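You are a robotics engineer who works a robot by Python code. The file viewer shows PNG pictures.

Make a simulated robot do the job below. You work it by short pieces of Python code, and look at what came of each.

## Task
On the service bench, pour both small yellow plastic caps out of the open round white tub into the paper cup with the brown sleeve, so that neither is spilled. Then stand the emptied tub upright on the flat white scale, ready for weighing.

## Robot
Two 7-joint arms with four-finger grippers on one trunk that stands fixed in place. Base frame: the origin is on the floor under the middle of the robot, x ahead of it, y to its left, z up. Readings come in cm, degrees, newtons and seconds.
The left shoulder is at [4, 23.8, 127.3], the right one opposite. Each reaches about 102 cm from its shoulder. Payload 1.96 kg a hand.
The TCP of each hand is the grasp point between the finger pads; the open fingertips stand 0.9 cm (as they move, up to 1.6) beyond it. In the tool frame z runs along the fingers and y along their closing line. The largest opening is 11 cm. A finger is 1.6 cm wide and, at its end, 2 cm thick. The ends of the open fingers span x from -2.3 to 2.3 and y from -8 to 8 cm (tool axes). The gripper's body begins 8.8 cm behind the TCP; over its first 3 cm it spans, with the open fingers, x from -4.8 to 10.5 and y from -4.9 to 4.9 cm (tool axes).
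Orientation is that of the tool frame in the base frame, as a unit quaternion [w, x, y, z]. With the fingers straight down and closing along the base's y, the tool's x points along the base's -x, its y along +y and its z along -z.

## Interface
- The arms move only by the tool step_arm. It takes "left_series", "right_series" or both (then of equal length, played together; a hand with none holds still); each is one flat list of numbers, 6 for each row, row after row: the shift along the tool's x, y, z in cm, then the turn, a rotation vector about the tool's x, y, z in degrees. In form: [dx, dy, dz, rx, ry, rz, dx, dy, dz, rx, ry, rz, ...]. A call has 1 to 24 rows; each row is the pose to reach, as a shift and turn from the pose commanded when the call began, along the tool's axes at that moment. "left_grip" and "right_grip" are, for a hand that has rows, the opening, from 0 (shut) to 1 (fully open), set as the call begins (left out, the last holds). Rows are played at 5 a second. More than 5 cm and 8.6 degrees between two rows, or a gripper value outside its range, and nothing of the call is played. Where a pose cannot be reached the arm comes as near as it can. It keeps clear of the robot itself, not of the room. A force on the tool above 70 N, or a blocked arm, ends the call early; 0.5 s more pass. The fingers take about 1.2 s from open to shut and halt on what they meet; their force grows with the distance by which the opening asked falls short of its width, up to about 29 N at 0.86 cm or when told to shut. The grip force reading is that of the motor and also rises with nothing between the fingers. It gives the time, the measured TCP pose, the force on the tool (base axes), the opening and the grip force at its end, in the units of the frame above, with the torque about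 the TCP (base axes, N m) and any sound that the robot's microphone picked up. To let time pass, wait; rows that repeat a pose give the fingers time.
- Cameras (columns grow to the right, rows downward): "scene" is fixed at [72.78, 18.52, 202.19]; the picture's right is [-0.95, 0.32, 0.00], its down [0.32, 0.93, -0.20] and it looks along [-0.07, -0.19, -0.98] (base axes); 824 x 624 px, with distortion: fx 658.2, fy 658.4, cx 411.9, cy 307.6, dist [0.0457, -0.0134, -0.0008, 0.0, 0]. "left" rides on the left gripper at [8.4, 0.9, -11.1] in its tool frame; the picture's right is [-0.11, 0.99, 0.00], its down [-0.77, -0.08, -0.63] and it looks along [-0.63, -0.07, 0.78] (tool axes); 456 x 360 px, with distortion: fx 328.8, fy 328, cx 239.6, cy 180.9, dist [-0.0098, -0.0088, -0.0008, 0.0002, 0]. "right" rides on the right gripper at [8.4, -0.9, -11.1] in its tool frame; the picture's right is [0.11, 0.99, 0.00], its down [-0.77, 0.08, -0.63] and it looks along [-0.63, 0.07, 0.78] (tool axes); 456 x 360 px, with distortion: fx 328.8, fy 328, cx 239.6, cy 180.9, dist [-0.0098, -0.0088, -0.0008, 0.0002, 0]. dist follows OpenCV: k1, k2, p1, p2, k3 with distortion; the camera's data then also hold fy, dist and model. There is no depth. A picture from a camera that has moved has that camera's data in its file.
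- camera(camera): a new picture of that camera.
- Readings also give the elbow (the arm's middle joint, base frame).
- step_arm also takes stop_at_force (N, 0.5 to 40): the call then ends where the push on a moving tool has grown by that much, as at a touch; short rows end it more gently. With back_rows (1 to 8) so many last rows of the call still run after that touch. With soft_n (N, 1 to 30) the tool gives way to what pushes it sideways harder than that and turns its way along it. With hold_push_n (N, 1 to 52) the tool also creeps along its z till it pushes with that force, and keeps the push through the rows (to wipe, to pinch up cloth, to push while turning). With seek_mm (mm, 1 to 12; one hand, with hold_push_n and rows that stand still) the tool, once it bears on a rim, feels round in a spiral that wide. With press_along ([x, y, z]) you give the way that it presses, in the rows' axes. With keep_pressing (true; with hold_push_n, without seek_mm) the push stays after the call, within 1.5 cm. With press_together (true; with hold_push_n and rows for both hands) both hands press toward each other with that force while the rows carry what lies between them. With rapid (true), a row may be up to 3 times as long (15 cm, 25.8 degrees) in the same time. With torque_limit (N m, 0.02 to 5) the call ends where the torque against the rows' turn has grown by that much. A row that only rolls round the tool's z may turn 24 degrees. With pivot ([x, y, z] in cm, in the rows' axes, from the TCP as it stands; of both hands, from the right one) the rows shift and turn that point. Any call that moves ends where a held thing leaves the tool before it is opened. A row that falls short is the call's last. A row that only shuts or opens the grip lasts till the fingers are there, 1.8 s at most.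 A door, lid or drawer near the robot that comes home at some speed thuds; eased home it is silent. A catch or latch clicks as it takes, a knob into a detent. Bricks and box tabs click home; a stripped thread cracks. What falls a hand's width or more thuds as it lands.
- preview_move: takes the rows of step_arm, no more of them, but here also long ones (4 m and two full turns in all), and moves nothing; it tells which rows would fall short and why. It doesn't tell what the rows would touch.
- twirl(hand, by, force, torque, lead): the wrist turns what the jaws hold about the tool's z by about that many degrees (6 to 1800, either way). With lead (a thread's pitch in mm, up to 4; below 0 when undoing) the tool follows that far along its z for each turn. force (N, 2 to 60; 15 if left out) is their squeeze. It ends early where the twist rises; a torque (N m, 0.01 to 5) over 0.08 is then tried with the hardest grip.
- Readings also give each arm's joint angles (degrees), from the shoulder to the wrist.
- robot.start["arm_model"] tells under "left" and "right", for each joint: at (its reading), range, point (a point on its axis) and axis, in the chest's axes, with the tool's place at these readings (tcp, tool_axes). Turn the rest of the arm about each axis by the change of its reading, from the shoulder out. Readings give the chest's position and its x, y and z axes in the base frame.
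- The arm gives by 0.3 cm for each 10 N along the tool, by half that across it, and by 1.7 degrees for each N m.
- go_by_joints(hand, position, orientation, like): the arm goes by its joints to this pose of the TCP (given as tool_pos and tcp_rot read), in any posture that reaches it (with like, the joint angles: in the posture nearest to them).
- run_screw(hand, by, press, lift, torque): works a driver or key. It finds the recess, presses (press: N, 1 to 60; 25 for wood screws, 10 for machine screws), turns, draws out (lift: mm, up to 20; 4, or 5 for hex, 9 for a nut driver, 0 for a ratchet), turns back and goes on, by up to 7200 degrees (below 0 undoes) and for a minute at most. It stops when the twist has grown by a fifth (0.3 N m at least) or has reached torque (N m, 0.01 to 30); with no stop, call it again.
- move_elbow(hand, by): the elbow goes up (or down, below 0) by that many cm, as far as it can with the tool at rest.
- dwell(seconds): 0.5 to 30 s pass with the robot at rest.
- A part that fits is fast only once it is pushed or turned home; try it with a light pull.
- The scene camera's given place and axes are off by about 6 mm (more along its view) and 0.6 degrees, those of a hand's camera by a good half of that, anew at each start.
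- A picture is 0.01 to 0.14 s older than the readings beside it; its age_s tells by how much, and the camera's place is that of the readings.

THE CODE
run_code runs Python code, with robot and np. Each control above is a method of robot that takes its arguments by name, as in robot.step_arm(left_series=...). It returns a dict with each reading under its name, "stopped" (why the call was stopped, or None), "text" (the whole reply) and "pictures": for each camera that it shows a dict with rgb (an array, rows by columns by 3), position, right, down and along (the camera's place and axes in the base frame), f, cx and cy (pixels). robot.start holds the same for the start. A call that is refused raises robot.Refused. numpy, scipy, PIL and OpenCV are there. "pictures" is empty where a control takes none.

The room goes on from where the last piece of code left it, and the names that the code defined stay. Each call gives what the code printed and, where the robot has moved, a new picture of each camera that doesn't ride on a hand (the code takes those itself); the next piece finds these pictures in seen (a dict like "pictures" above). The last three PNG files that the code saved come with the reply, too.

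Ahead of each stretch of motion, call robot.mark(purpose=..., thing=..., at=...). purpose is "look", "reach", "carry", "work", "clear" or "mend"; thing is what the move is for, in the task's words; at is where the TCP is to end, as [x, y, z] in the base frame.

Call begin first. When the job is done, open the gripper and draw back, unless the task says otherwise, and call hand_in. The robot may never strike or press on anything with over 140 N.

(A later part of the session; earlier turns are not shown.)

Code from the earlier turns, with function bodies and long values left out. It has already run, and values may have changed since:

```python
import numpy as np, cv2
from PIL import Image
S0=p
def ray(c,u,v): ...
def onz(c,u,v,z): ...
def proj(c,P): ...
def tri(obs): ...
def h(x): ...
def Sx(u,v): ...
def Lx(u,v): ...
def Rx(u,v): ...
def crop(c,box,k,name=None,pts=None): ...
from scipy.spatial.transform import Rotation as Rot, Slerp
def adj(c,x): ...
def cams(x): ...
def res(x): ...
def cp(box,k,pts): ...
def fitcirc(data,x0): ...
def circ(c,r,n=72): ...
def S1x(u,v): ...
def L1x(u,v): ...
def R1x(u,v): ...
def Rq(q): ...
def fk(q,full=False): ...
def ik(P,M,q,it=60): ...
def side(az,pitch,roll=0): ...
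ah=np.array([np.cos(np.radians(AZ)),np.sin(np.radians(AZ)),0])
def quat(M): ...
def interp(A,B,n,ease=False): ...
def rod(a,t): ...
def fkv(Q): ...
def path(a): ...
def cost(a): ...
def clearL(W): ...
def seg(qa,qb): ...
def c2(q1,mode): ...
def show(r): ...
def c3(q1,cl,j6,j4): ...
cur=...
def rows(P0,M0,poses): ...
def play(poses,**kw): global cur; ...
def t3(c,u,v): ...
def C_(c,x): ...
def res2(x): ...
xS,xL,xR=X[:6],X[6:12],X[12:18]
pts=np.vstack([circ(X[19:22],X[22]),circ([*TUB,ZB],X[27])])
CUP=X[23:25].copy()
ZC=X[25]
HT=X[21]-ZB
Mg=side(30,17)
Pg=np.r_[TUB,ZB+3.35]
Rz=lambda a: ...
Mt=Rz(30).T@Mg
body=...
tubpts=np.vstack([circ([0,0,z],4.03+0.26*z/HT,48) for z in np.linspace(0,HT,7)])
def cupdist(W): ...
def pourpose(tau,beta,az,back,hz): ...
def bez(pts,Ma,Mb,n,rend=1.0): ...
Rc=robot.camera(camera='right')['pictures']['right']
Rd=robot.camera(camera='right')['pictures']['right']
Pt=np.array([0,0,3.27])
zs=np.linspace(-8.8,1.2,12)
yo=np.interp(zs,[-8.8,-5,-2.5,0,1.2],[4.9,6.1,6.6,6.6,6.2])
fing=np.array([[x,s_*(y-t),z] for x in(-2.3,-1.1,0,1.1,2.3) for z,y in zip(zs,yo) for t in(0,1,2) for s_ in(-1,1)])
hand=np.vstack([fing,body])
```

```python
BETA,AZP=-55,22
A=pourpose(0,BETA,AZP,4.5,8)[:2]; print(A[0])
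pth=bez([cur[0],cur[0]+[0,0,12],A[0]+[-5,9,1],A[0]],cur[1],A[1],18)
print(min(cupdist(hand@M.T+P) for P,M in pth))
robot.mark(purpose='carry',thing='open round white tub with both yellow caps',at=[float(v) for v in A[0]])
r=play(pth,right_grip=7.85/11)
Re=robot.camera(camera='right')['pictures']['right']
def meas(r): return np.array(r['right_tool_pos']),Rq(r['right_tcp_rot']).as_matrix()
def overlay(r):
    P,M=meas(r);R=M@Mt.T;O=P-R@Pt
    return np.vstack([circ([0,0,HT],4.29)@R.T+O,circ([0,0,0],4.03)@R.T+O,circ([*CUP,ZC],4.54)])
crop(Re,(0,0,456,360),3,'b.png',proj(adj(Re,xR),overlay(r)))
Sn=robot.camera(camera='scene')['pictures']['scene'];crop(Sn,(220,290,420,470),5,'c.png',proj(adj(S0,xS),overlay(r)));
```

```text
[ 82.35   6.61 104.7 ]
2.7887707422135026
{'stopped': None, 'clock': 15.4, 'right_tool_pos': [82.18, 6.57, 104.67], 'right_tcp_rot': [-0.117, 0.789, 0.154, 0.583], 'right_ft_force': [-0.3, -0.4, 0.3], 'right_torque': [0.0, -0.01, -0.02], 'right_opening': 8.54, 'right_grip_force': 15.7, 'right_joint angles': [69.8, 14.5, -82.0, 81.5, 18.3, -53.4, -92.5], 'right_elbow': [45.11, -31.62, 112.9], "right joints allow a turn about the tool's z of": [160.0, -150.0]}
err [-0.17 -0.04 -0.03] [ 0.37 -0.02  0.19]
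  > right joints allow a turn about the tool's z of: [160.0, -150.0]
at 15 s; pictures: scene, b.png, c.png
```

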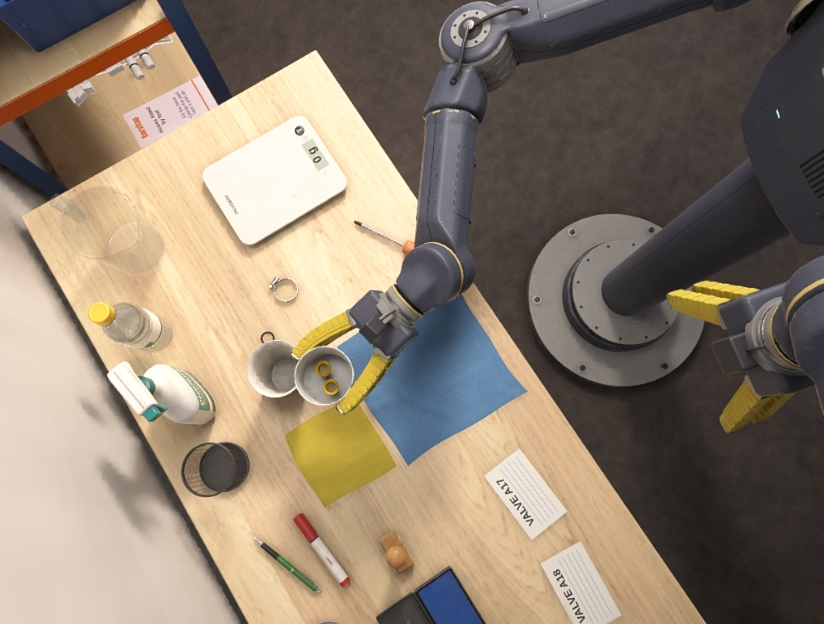

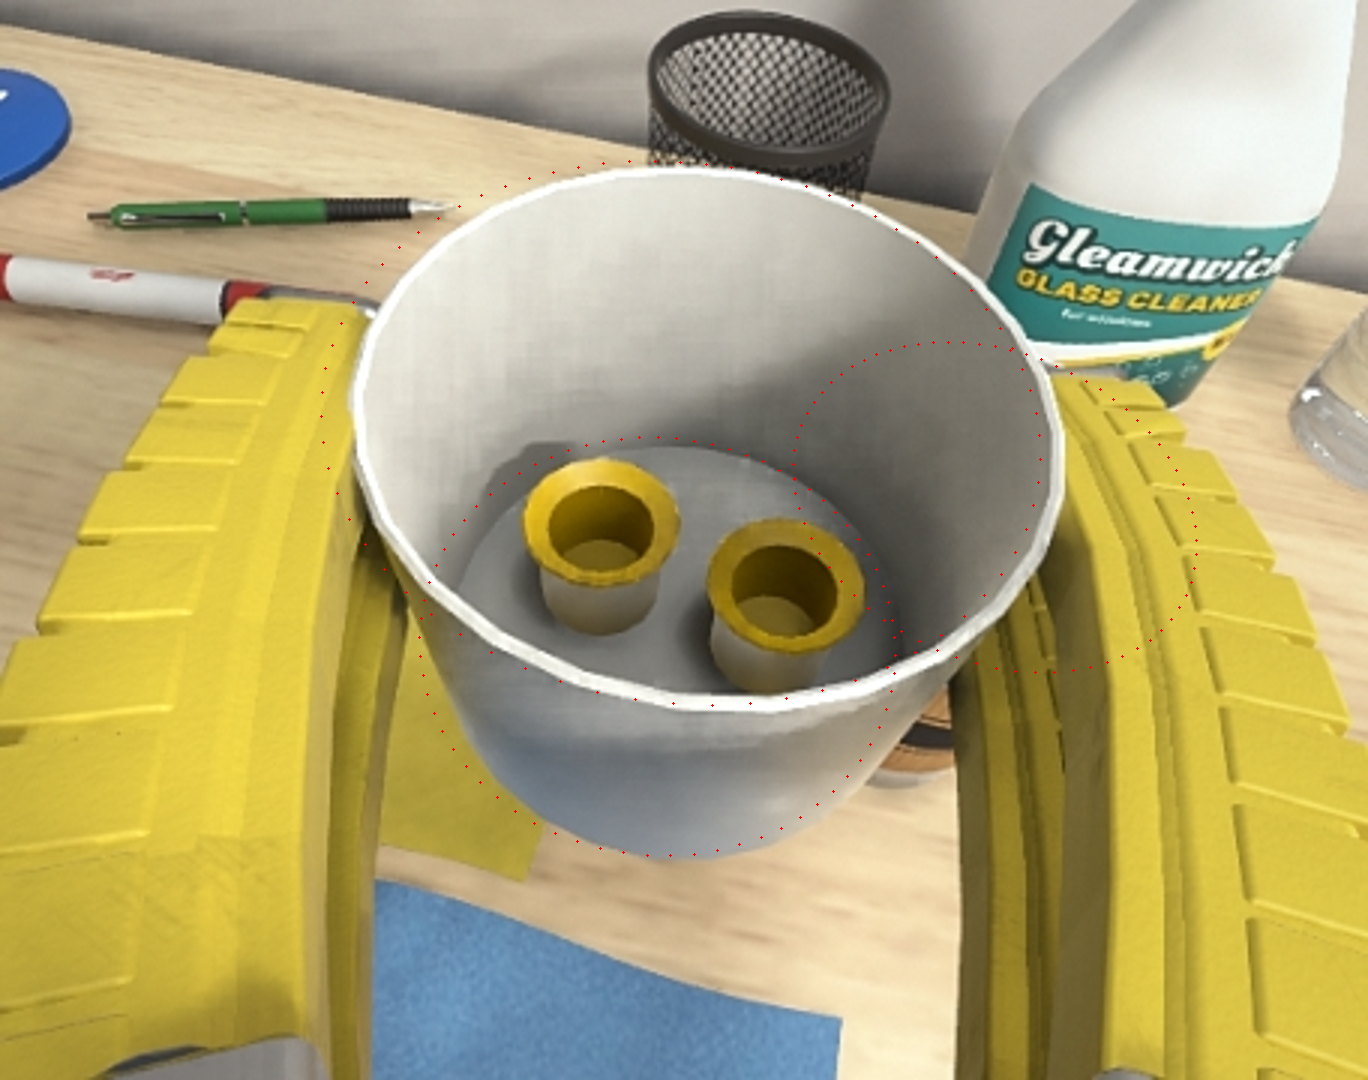

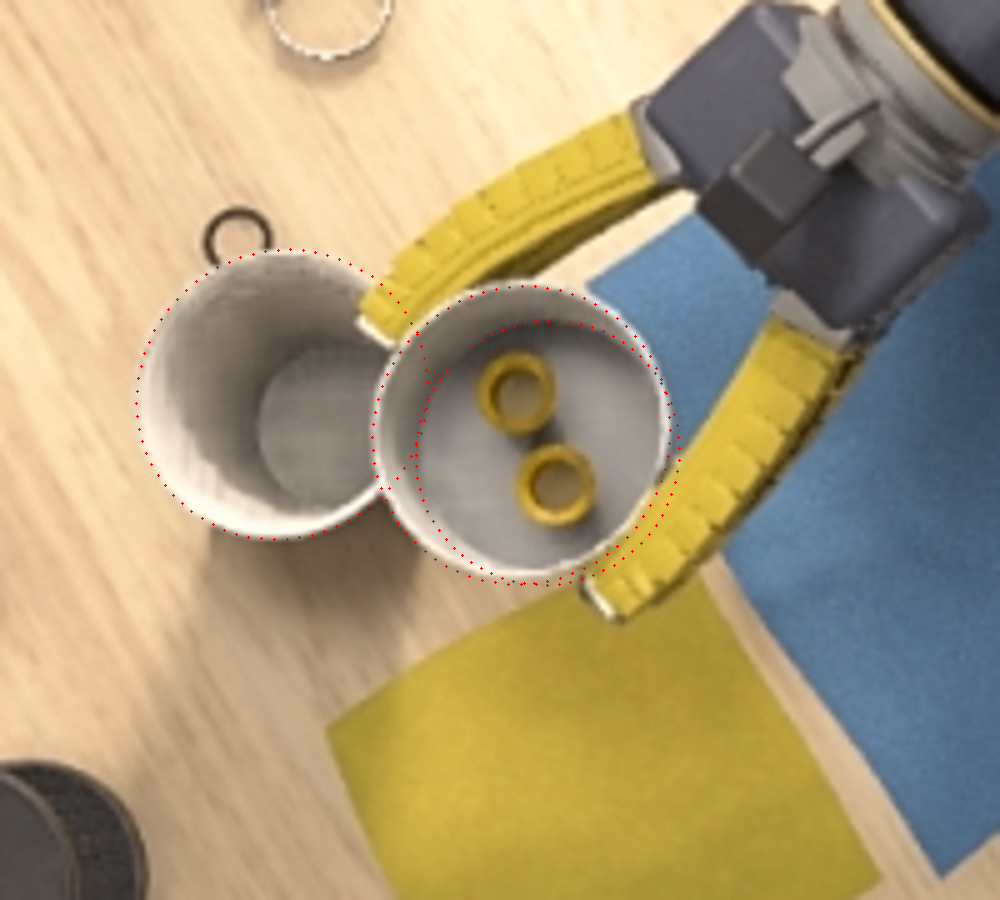

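```python
from scipy.interpolate import PchipInterpolator as PI
Pt=np.array([0,0.2,3.27])
HZ=PI([0,20,40,60,75,90,105,120,135,145],[8,7.0,5.6,4.1,3.3,2.9,2.6,2.2,1.9,1.7]);BK=PI([0,30,60,145],[4.5,3.0,2.1,2.1])
def pp(t): return pourpose(t,BETA,AZP,float(BK(t)),float(HZ(t)))
def ramp(a,b,n,k=3):
    v=np.minimum(1,np.minimum(np.arange(1,n+1),np.arange(n,0,-1))/k); return a+(b-a)*np.cumsum(v)/v.sum()
ts=ramp(0,70,18);ps_=[pp(t) for t in ts];print(np.array([[p[2],p[3]] for p in ps_]).min(0))
pv=robot.preview_move(right_series=rows(*cur,[p[:2] for p in ps_]+[pp(t)[:2] for t in(90,110,125,140)]))['text'];print(pv)
assert 'every row' in pv
robot.mark(purpose='work',thing='pour both yellow caps from the tub into the paper cup',at=[float(v) for v in pp(125)[0]])
r=play([p[:2] for p in ps_])
def look(r):
    global Rl,Sn
    Rl=robot.camera(camera='right')['pictures']['right'];crop(Rl,(0,0,456,360),3,'b.png',proj(adj(Rl,xR),overlay(r)))
    Sn=robot.camera(camera='scene')['pictures']['scene'];crop(Sn,(200,290,400,470),5,'c.png',proj(adj(S0,xS),overlay(r)))
look(r)
```

```text
[1.32 1.8 ]
every row is in reach
{'stopped': None, 'clock': 19.3, 'right_tool_pos': [88.06, 7.86, 106.11], 'right_tcp_rot': [-0.334, 0.796, -0.418, 0.283], 'right_ft_force': [0.4, 1.0, -0.4], 'right_torque': [0.04, 0.03, -0.02], 'right_opening': 8.54, 'right_grip_force': 15.6, 'right_joint angles': [71.2, 1.4, -60.8, 57.3, 51.4, -65.0, -54.1], 'right_elbow': [46.7, -22.01, 114.48], "right joints allow a turn about the tool's z of": [190.0, -130.0]}
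err [-0.05  0.09  0.04] [-0.09 -0.04 -0.16]
  > right joints allow a turn about the tool's z of: [190.0, -130.0]
at 19 s; pictures: scene, b.png, c.png
```

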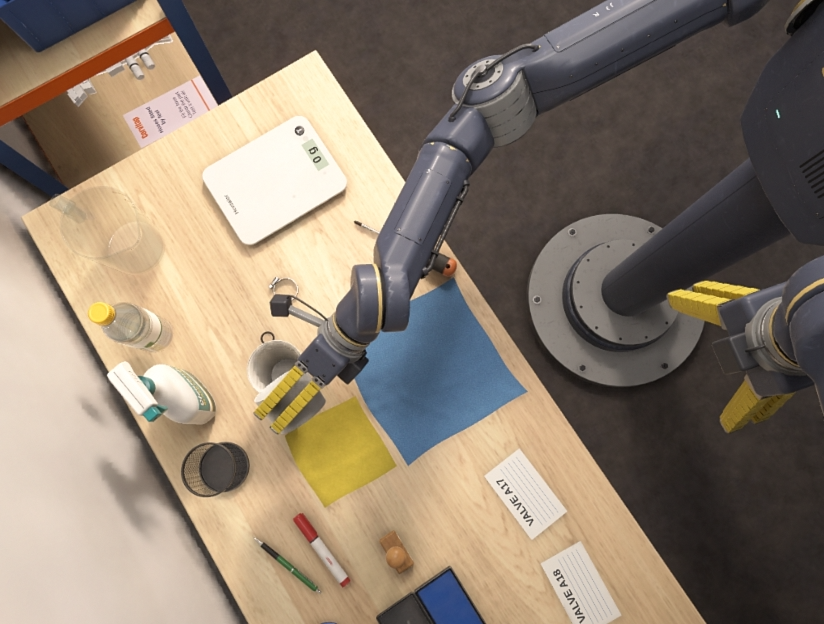

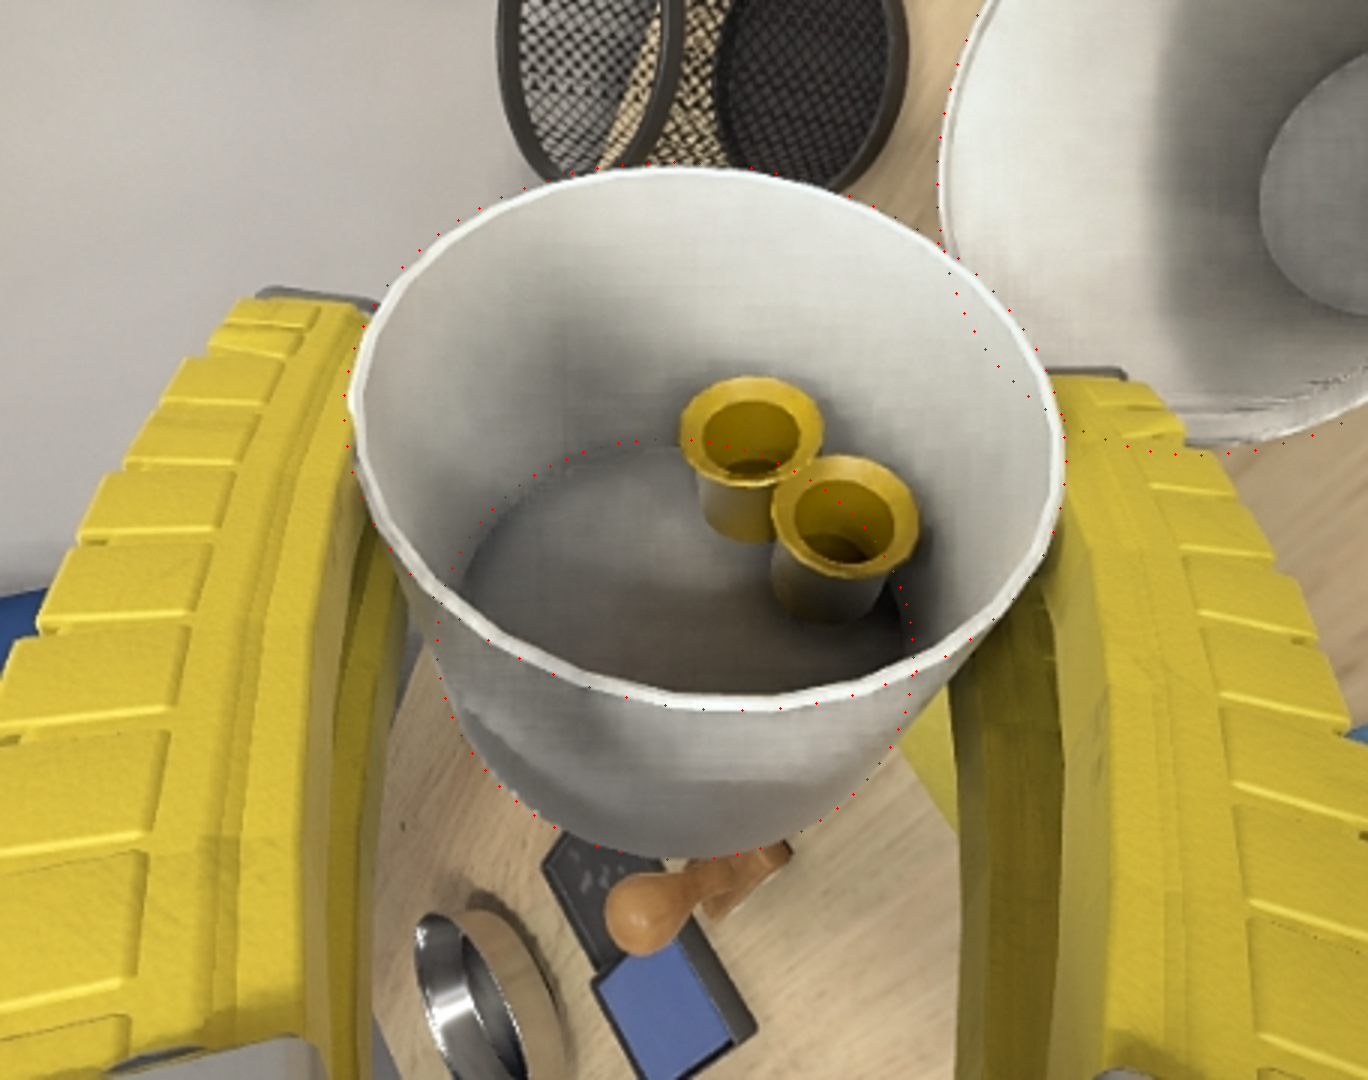

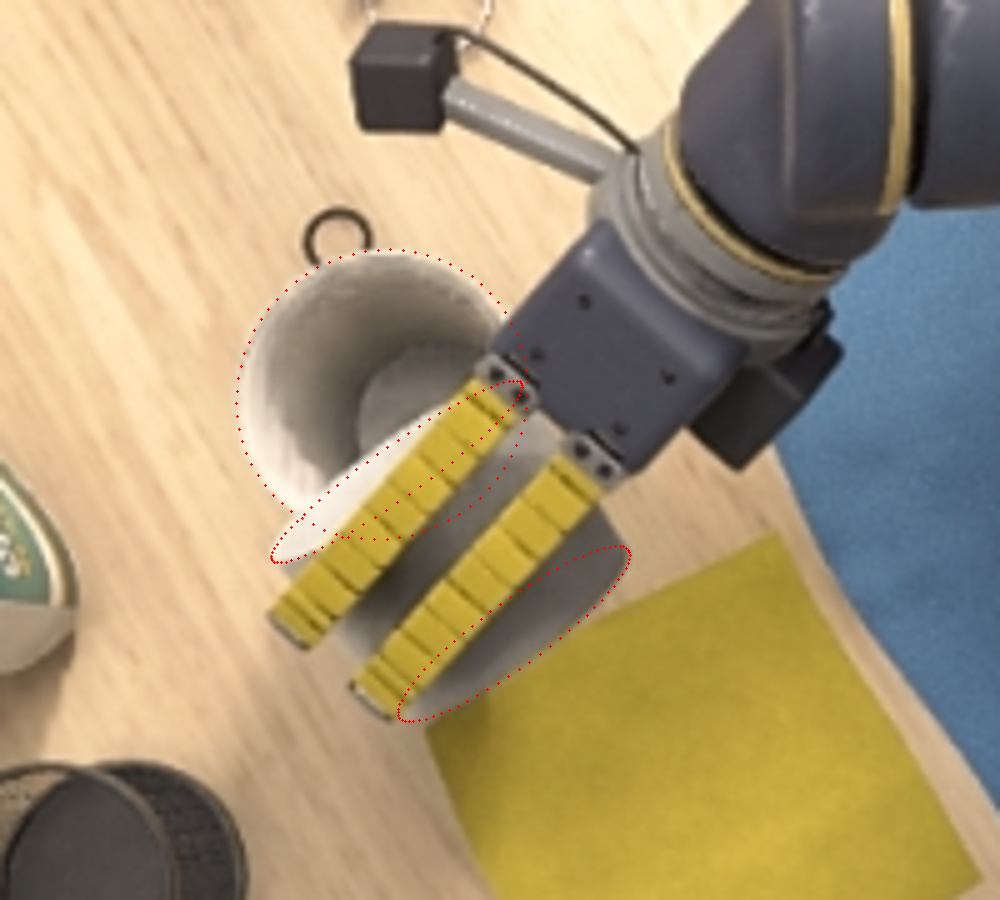

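```python
BK=PI([0,30,60,70,100,145],[4.5,3.0,2.1,2.1,1.85,1.7])
ts=ramp(70,122,24,2);ps_=[pp(t) for t in ts];print(np.array([[p[2],p[3]] for p in ps_]).min(0))
r=play([p[:2] for p in ps_]);look(r)
```

```text
[1.08 2.08]
{'stopped': None, 'clock': 24.4, 'right_tool_pos': [90.25, 3.46, 106.57], 'right_tcp_rot': [0.573, -0.459, 0.667, -0.128], 'right_ft_force': [0.0, -0.2, -0.2], 'right_torque': [-0.03, -0.02, -0.01], 'right_opening': 8.54, 'right_grip_force': 15.0, 'right_joint angles': [57.2, 3.0, -42.8, 64.8, 25.4, -46.2, -9.9], 'right_elbow': [42.72, -23.8, 105.19], "right joints allow a turn about the tool's z of": [100.0, -280.0]}
err [ 0.13 -0.05 -0.06] [ 0.01  0.06 -0.16]
  > right joints allow a turn about the tool's z of: [100.0, -280.0]
  > heard: thud
at 24 s; pictures: scene, b.png, c.png
```

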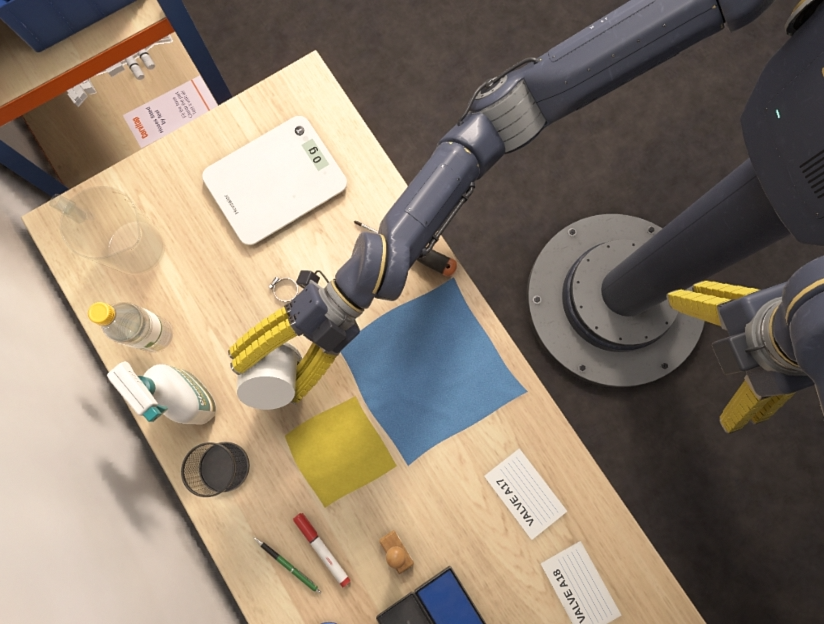

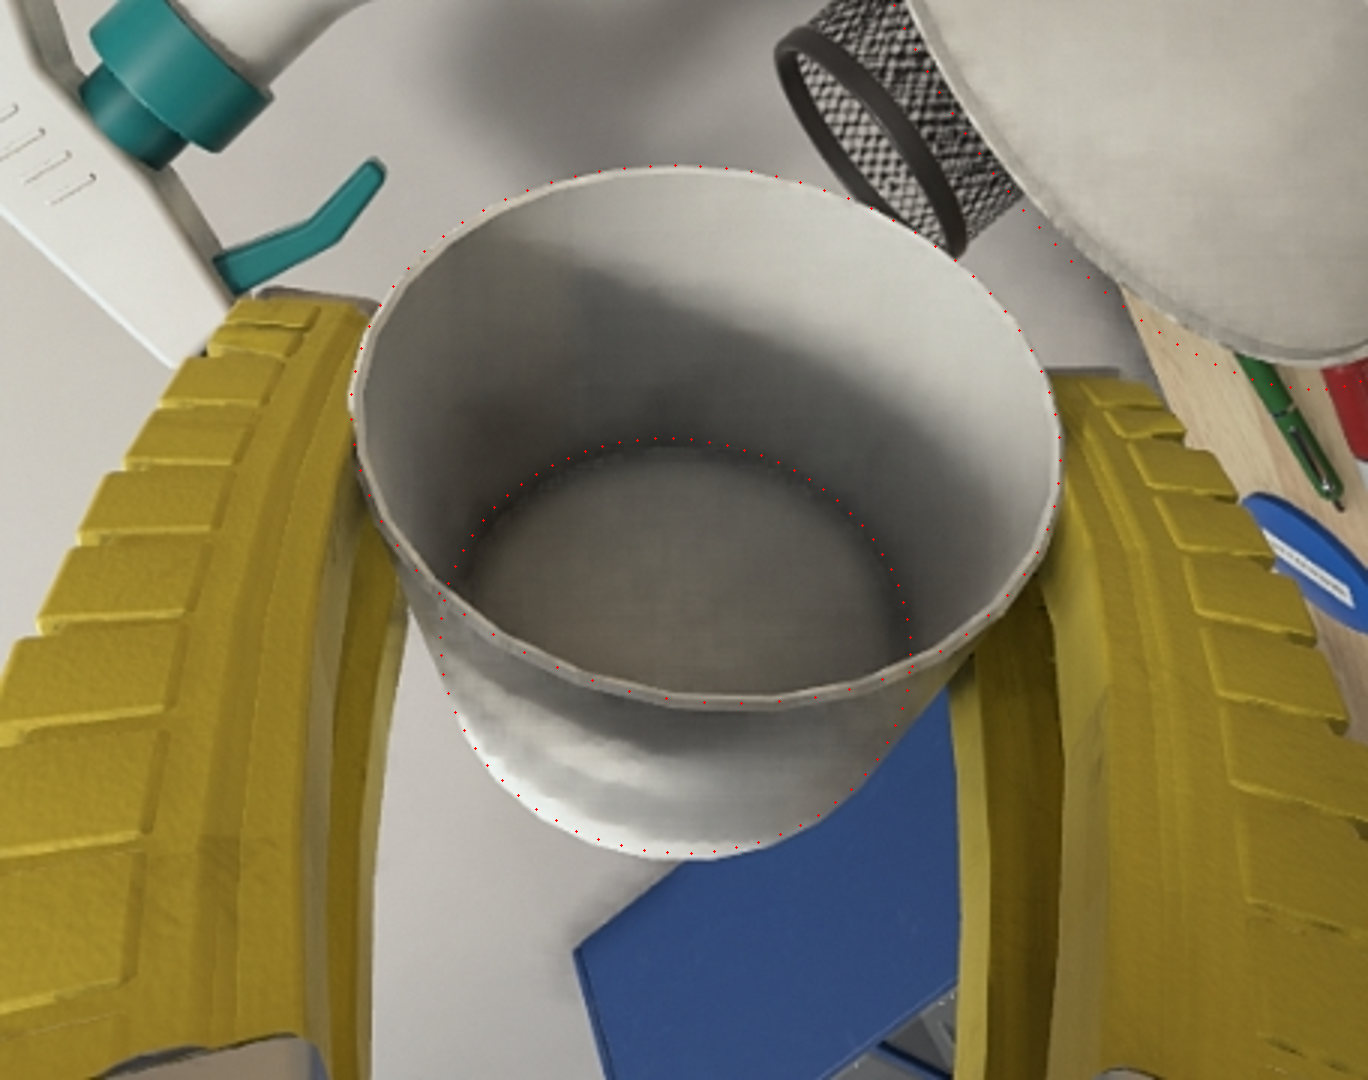

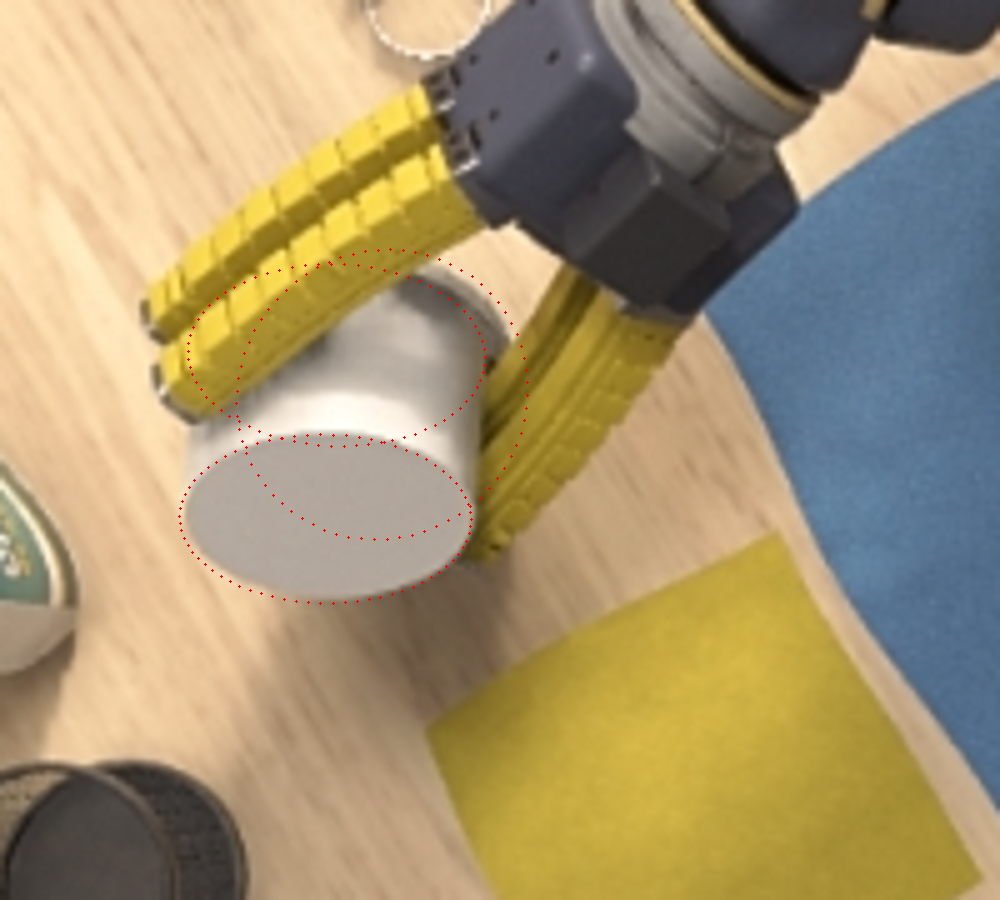

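```python
S2=adj(S0,xS);ZS=90.07
cn=np.array([onz(S2,h(u),h(v),ZS) for u,v in[(606,223),(701,372),(494,497),(398,345)]]);print(cn,cn.mean(0))
SC=cn.mean(0)[:2]+0.8*np.array([0.97,0.24])
Ms=Rz(3)@Mt;Ps=np.r_[SC,ZS]+Rz(3)@Pt
pth=bez([cur[0],cur[0]+[-2,-1,7],Ps+[0,1,20],Ps+[0,0,2.0]],cur[1],Ms,24)
rv=Rot.from_matrix(cur[1].T@Ms).as_rotvec();fr=np.r_[ramp(0,1,21,3),1,1,1]
pth=[(P,cur[1]@Rot.from_rotvec(rv*f).as_matrix()) for (P,_),f in zip(pth,fr)]
tubT=(tubpts-Pt)@Mt
allp=np.vstack([hand,tubT])
print([round(float(cupdist(allp@M.T+P)),1) for P,M in pth],max((allp@M.T+P)[:,0].max() for P,M in pth))
print(np.linalg.norm(np.diff([p[0] for p in pth],axis=0),axis=1).max(),np.degrees(np.linalg.norm(rv))*np.diff(fr).max())
pv=robot.preview_move(right_series=rows(*cur,pth))['text'];print(pv)
assert 'every row' in pv and min(cupdist(allp@M.T+P) for P,M in pth)>1.0
robot.mark(purpose='carry',thing='emptied tub onto the flat white scale',at=[float(v) for v in Ps])
r=play(pth);look(r)
crop(Sn,(227,320,327,420),8,'c.png',proj(S2,circ([*CUP,ZC],4.54)));crop(Sn,(180,90,380,270),5,'a.png',proj(S2,circ([*SC,ZS],4.03)));
```

```text
[[ 72.72 -43.31  90.07]
 [ 68.96 -26.79  90.07]
 [ 89.86 -21.64  90.07]
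 [ 93.95 -38.03  90.07]] [ 81.37 -32.44  90.07]
[1.1, 1.2, 1.5, 2.0, 2.6, 3.4, 4.3, 4.6, 5.6, 7.6, 9.8, 12.3, 14.5, 16.3, 17.6, 18.9, 20.1, 21.4, 22.6, 23.2, 23.4, 23.7, 23.9, 24.0] 94.5324457437909
3.5070605773591095 6.736189967080333
every row is in reach
{'stopped': None, 'clock': 29.5, 'right_tool_pos': [82.07, -32.14, 95.39], 'right_tcp_rot': [-0.015, 0.803, 0.019, 0.595], 'right_ft_force': [-0.7, -0.2, -0.3], 'right_torque': [-0.01, 0.03, -0.02], 'right_opening': 8.54, 'right_grip_force': 15.5, 'right_joint angles': [59.7, 45.0, -80.0, 85.9, 1.7, -43.6, -79.1], 'right_elbow': [33.24, -53.05, 110.83], "right joints allow a turn about the tool's z of": [300.0, -150.0]}
err [-0.07 -0.09  0.05] [-0.19  0.08  0.15]
  > right joints allow a turn about the tool's z of: [300.0, -150.0]
at 30 s; pictures: scene, b.png, c.png, a.png
```

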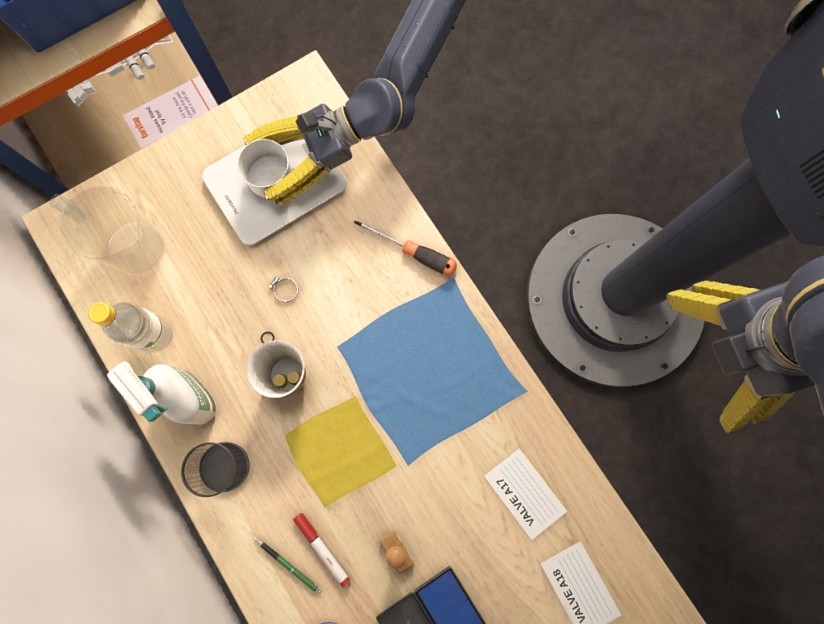

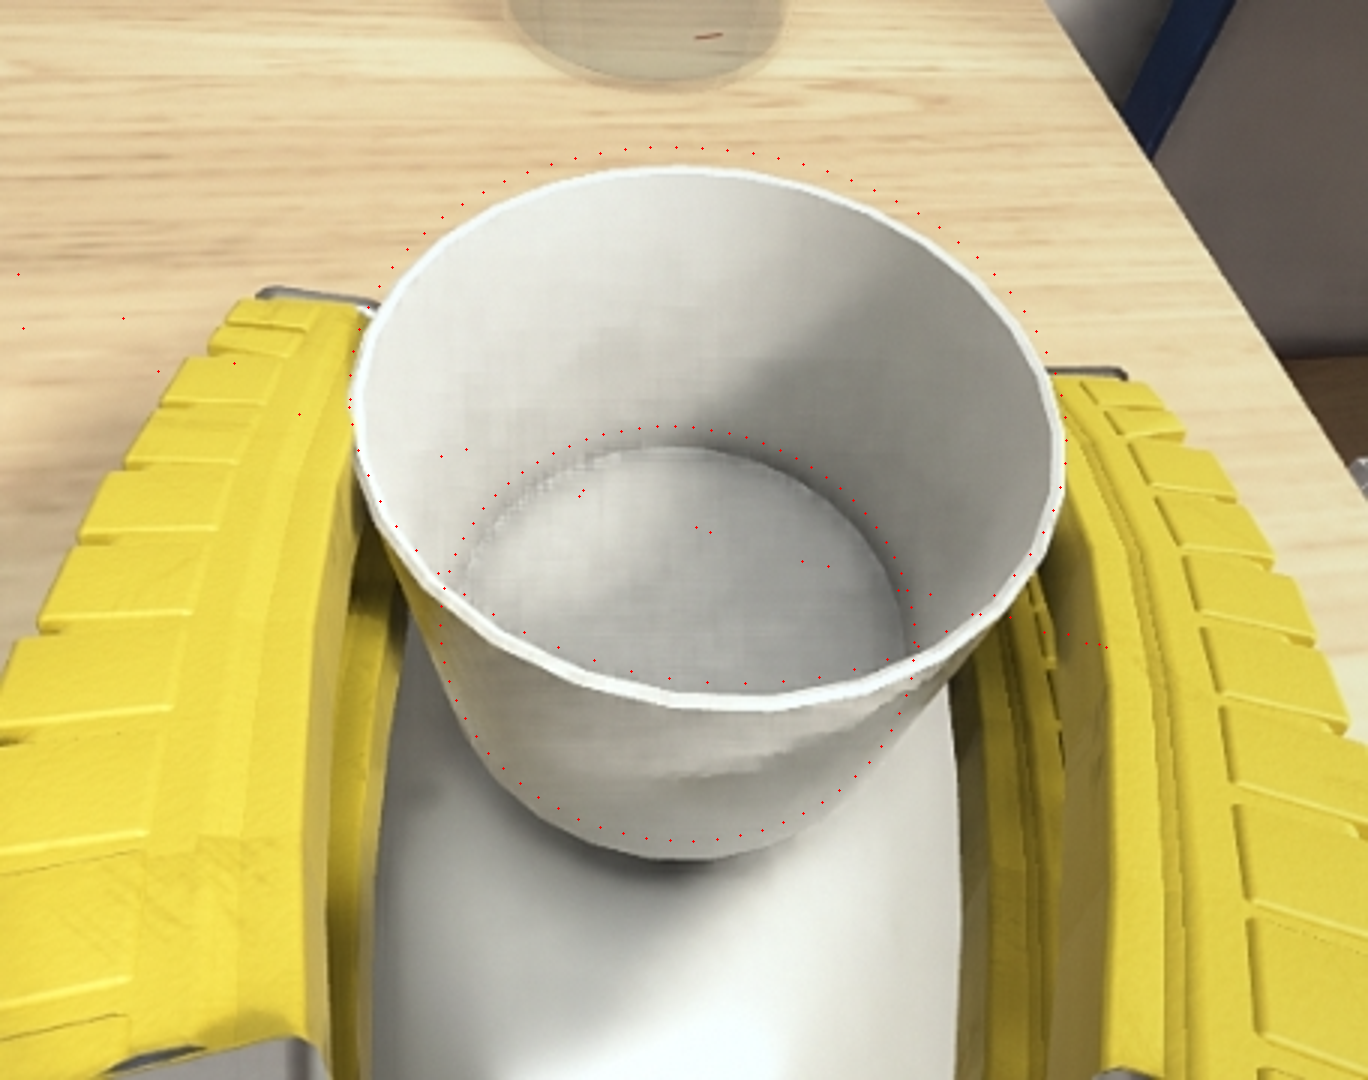

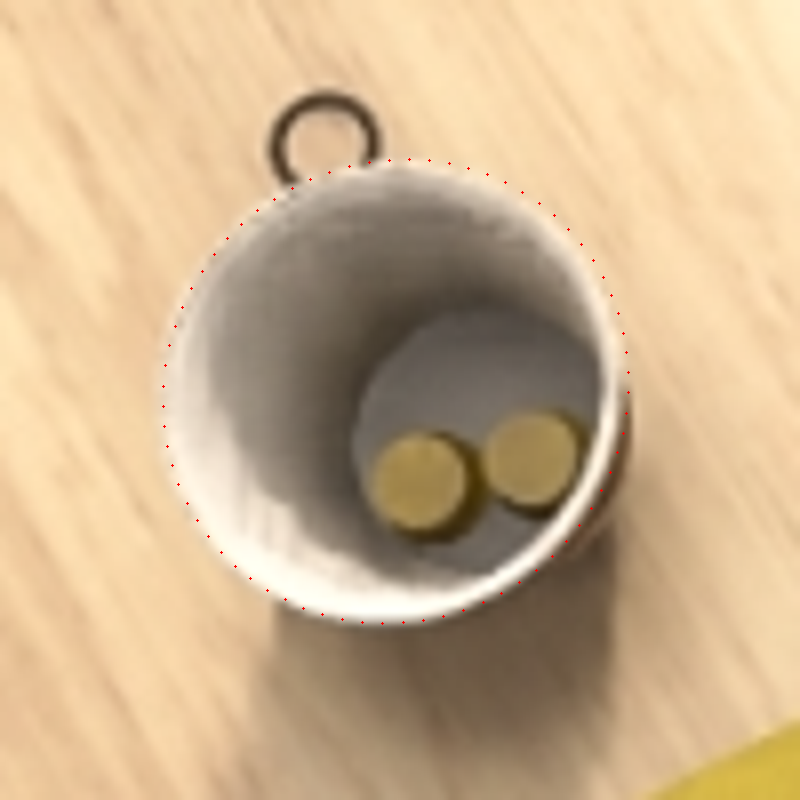

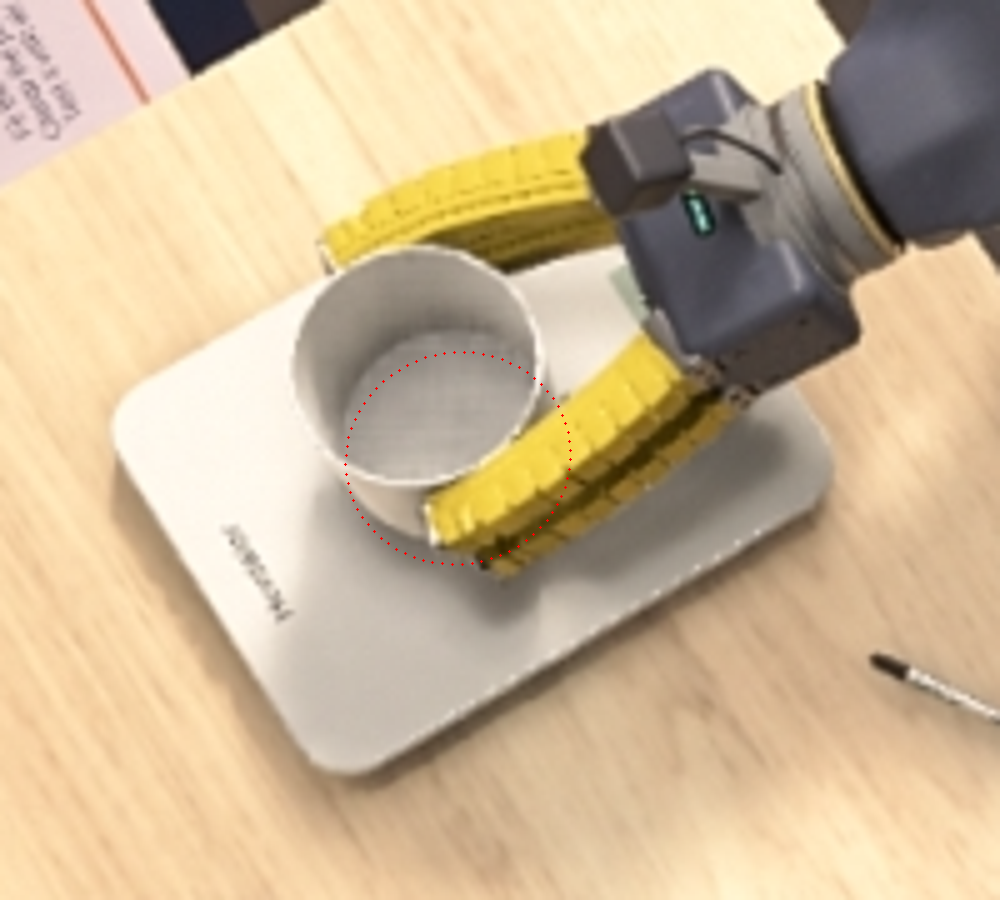

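```python
r=play([(Ps+[0,0,dz],Ms) for dz in(1.6,1.15,0.75,0.45,0.2,0.0,-0.2,-0.4)],stop_at_force=3)
Rl=robot.camera(camera='right')['pictures']['right'];crop(Rl,(0,0,456,360),2,'b.png');
```

```text
{'stopped': "stopped in row 8 (right hand): the force on the tool changed by as much as was asked; the commanded pose now lies on the row's line, as far along as the tool got", 'clock': 31.7, 'right_tool_pos': [82.05, -32.05, 93.31], 'right_tcp_rot': [-0.015, 0.803, 0.018, 0.595], 'right_ft_force': [0.0, 0.0, 1.0], 'right_torque': [0.04, -0.01, 0.01], 'right_opening': 8.54, 'right_grip_force': 15.8, 'right_joint angles': [57.7, 43.9, -79.2, 83.7, -1.7, -42.1, -77.7], 'right_elbow': [33.12, -52.29, 109.64], "right joints allow a turn about the tool's z of": [300.0, -150.0]}
err [-0.09  0.    0.37] [-0.26  0.08  0.24]
  > right joints allow a turn about the tool's z of: [300.0, -150.0]
  > stopped in row 8 (right hand): the force on the tool changed by as much as was asked; the commanded pose now lies on the row's line, as far along as the tool got
at 32 s; pictures: scene, b.png
```

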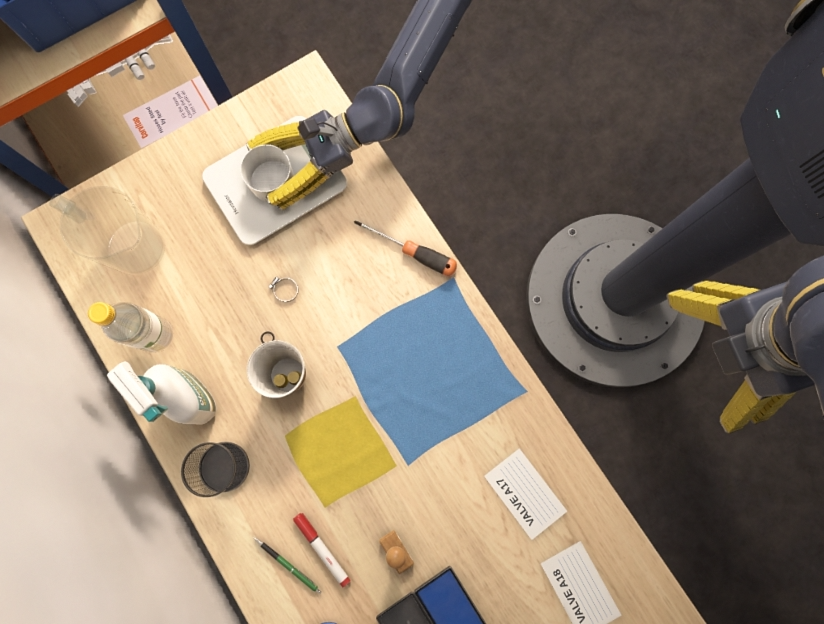

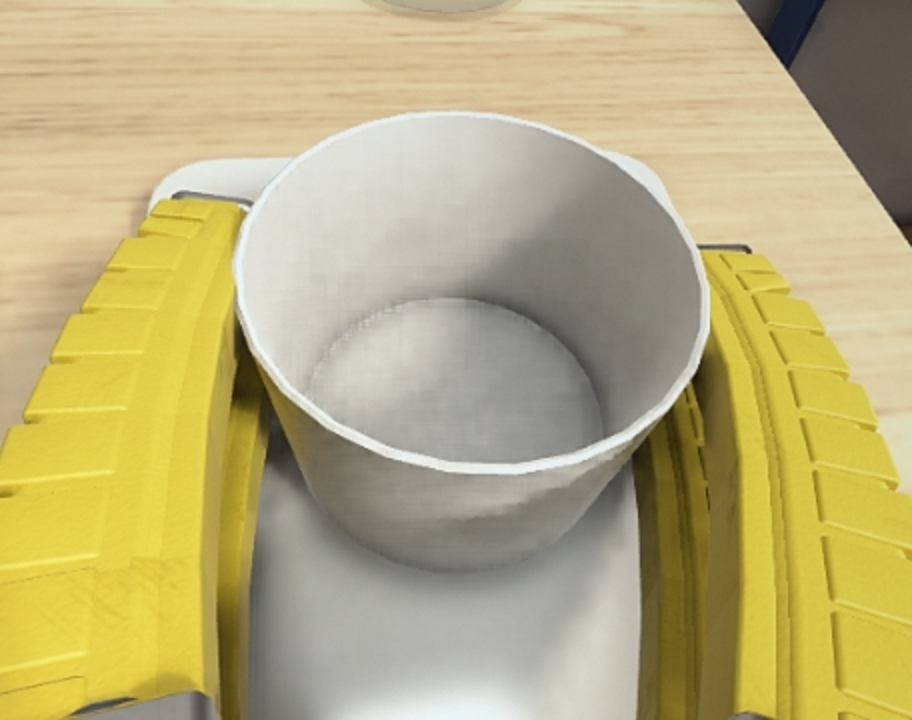

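```python
a3=Rz(3)@[1,0,0];Pe=cur[0]-15*a3+[0,0,13]
robot.mark(purpose='clear',thing='emptied tub on the flat white scale',at=[float(v) for v in Pe])
r=play([cur],right_grip=1.0)
assert r['right_opening']>10.5
r=play(bez([cur[0],cur[0]-8*a3+[0,0,3.5],Pe],cur[1],cur[1],10))
Rl=robot.camera(camera='right')['pictures']['right'];crop(Rl,(0,0,456,360),2,'b.png')
Sn=robot.camera(camera='scene')['pictures']['scene'];crop(Sn,(160,90,400,420),4,'c.png')
Image.fromarray((Sn['rgb']//2+S0['rgb']//2)).resize((1236,936)).save('a.png')
```

```text
{'stopped': None, 'clock': 32.5, 'right_tool_pos': [82.05, -32.05, 93.3], 'right_tcp_rot': [-0.015, 0.803, 0.018, 0.595], 'right_ft_force': [-0.9, 0.3, -0.4], 'right_mean force': [-0.02, -0.03, -0.08], 'right_torque': [0.02, -0.01, 0.04], 'right_opening': 11.01, 'right_grip_force': 0.1, 'right_joint angles': [57.7, 43.9, -79.2, 83.7, -1.7, -42.1, -77.7], 'right_elbow': [33.12, -52.29, 109.64], "right joints allow a turn about the tool's z of": [300.0, -150.0]}
err [ 0.    0.   -0.01] [0. 0. 0.]
  > right joints allow a turn about the tool's z of: [300.0, -150.0]
{'stopped': None, 'clock': 34.8, 'right_tool_pos': [66.98, -32.72, 106.52], 'right_tcp_rot': [-0.015, 0.803, 0.018, 0.595], 'right_ft_force': [0.5, -1.2, -0.2], 'right_torque': [0.0, -0.03, -0.02], 'right_opening': 11.01, 'right_grip_force': 0.1, 'right_joint angles': [60.0, 62.1, -75.9, 122.0, 17.8, -66.3, -79.0], 'right_elbow': [24.77, -61.21, 116.2], "right joints allow a turn about the tool's z of": [340.0, -140.0]}
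err [-0.09  0.12  0.21] [0. 0. 0.]
  > right joints allow a turn about the tool's z of: [340.0, -140.0]
at 35 s; pictures: scene, b.png, c.png, a.png
```

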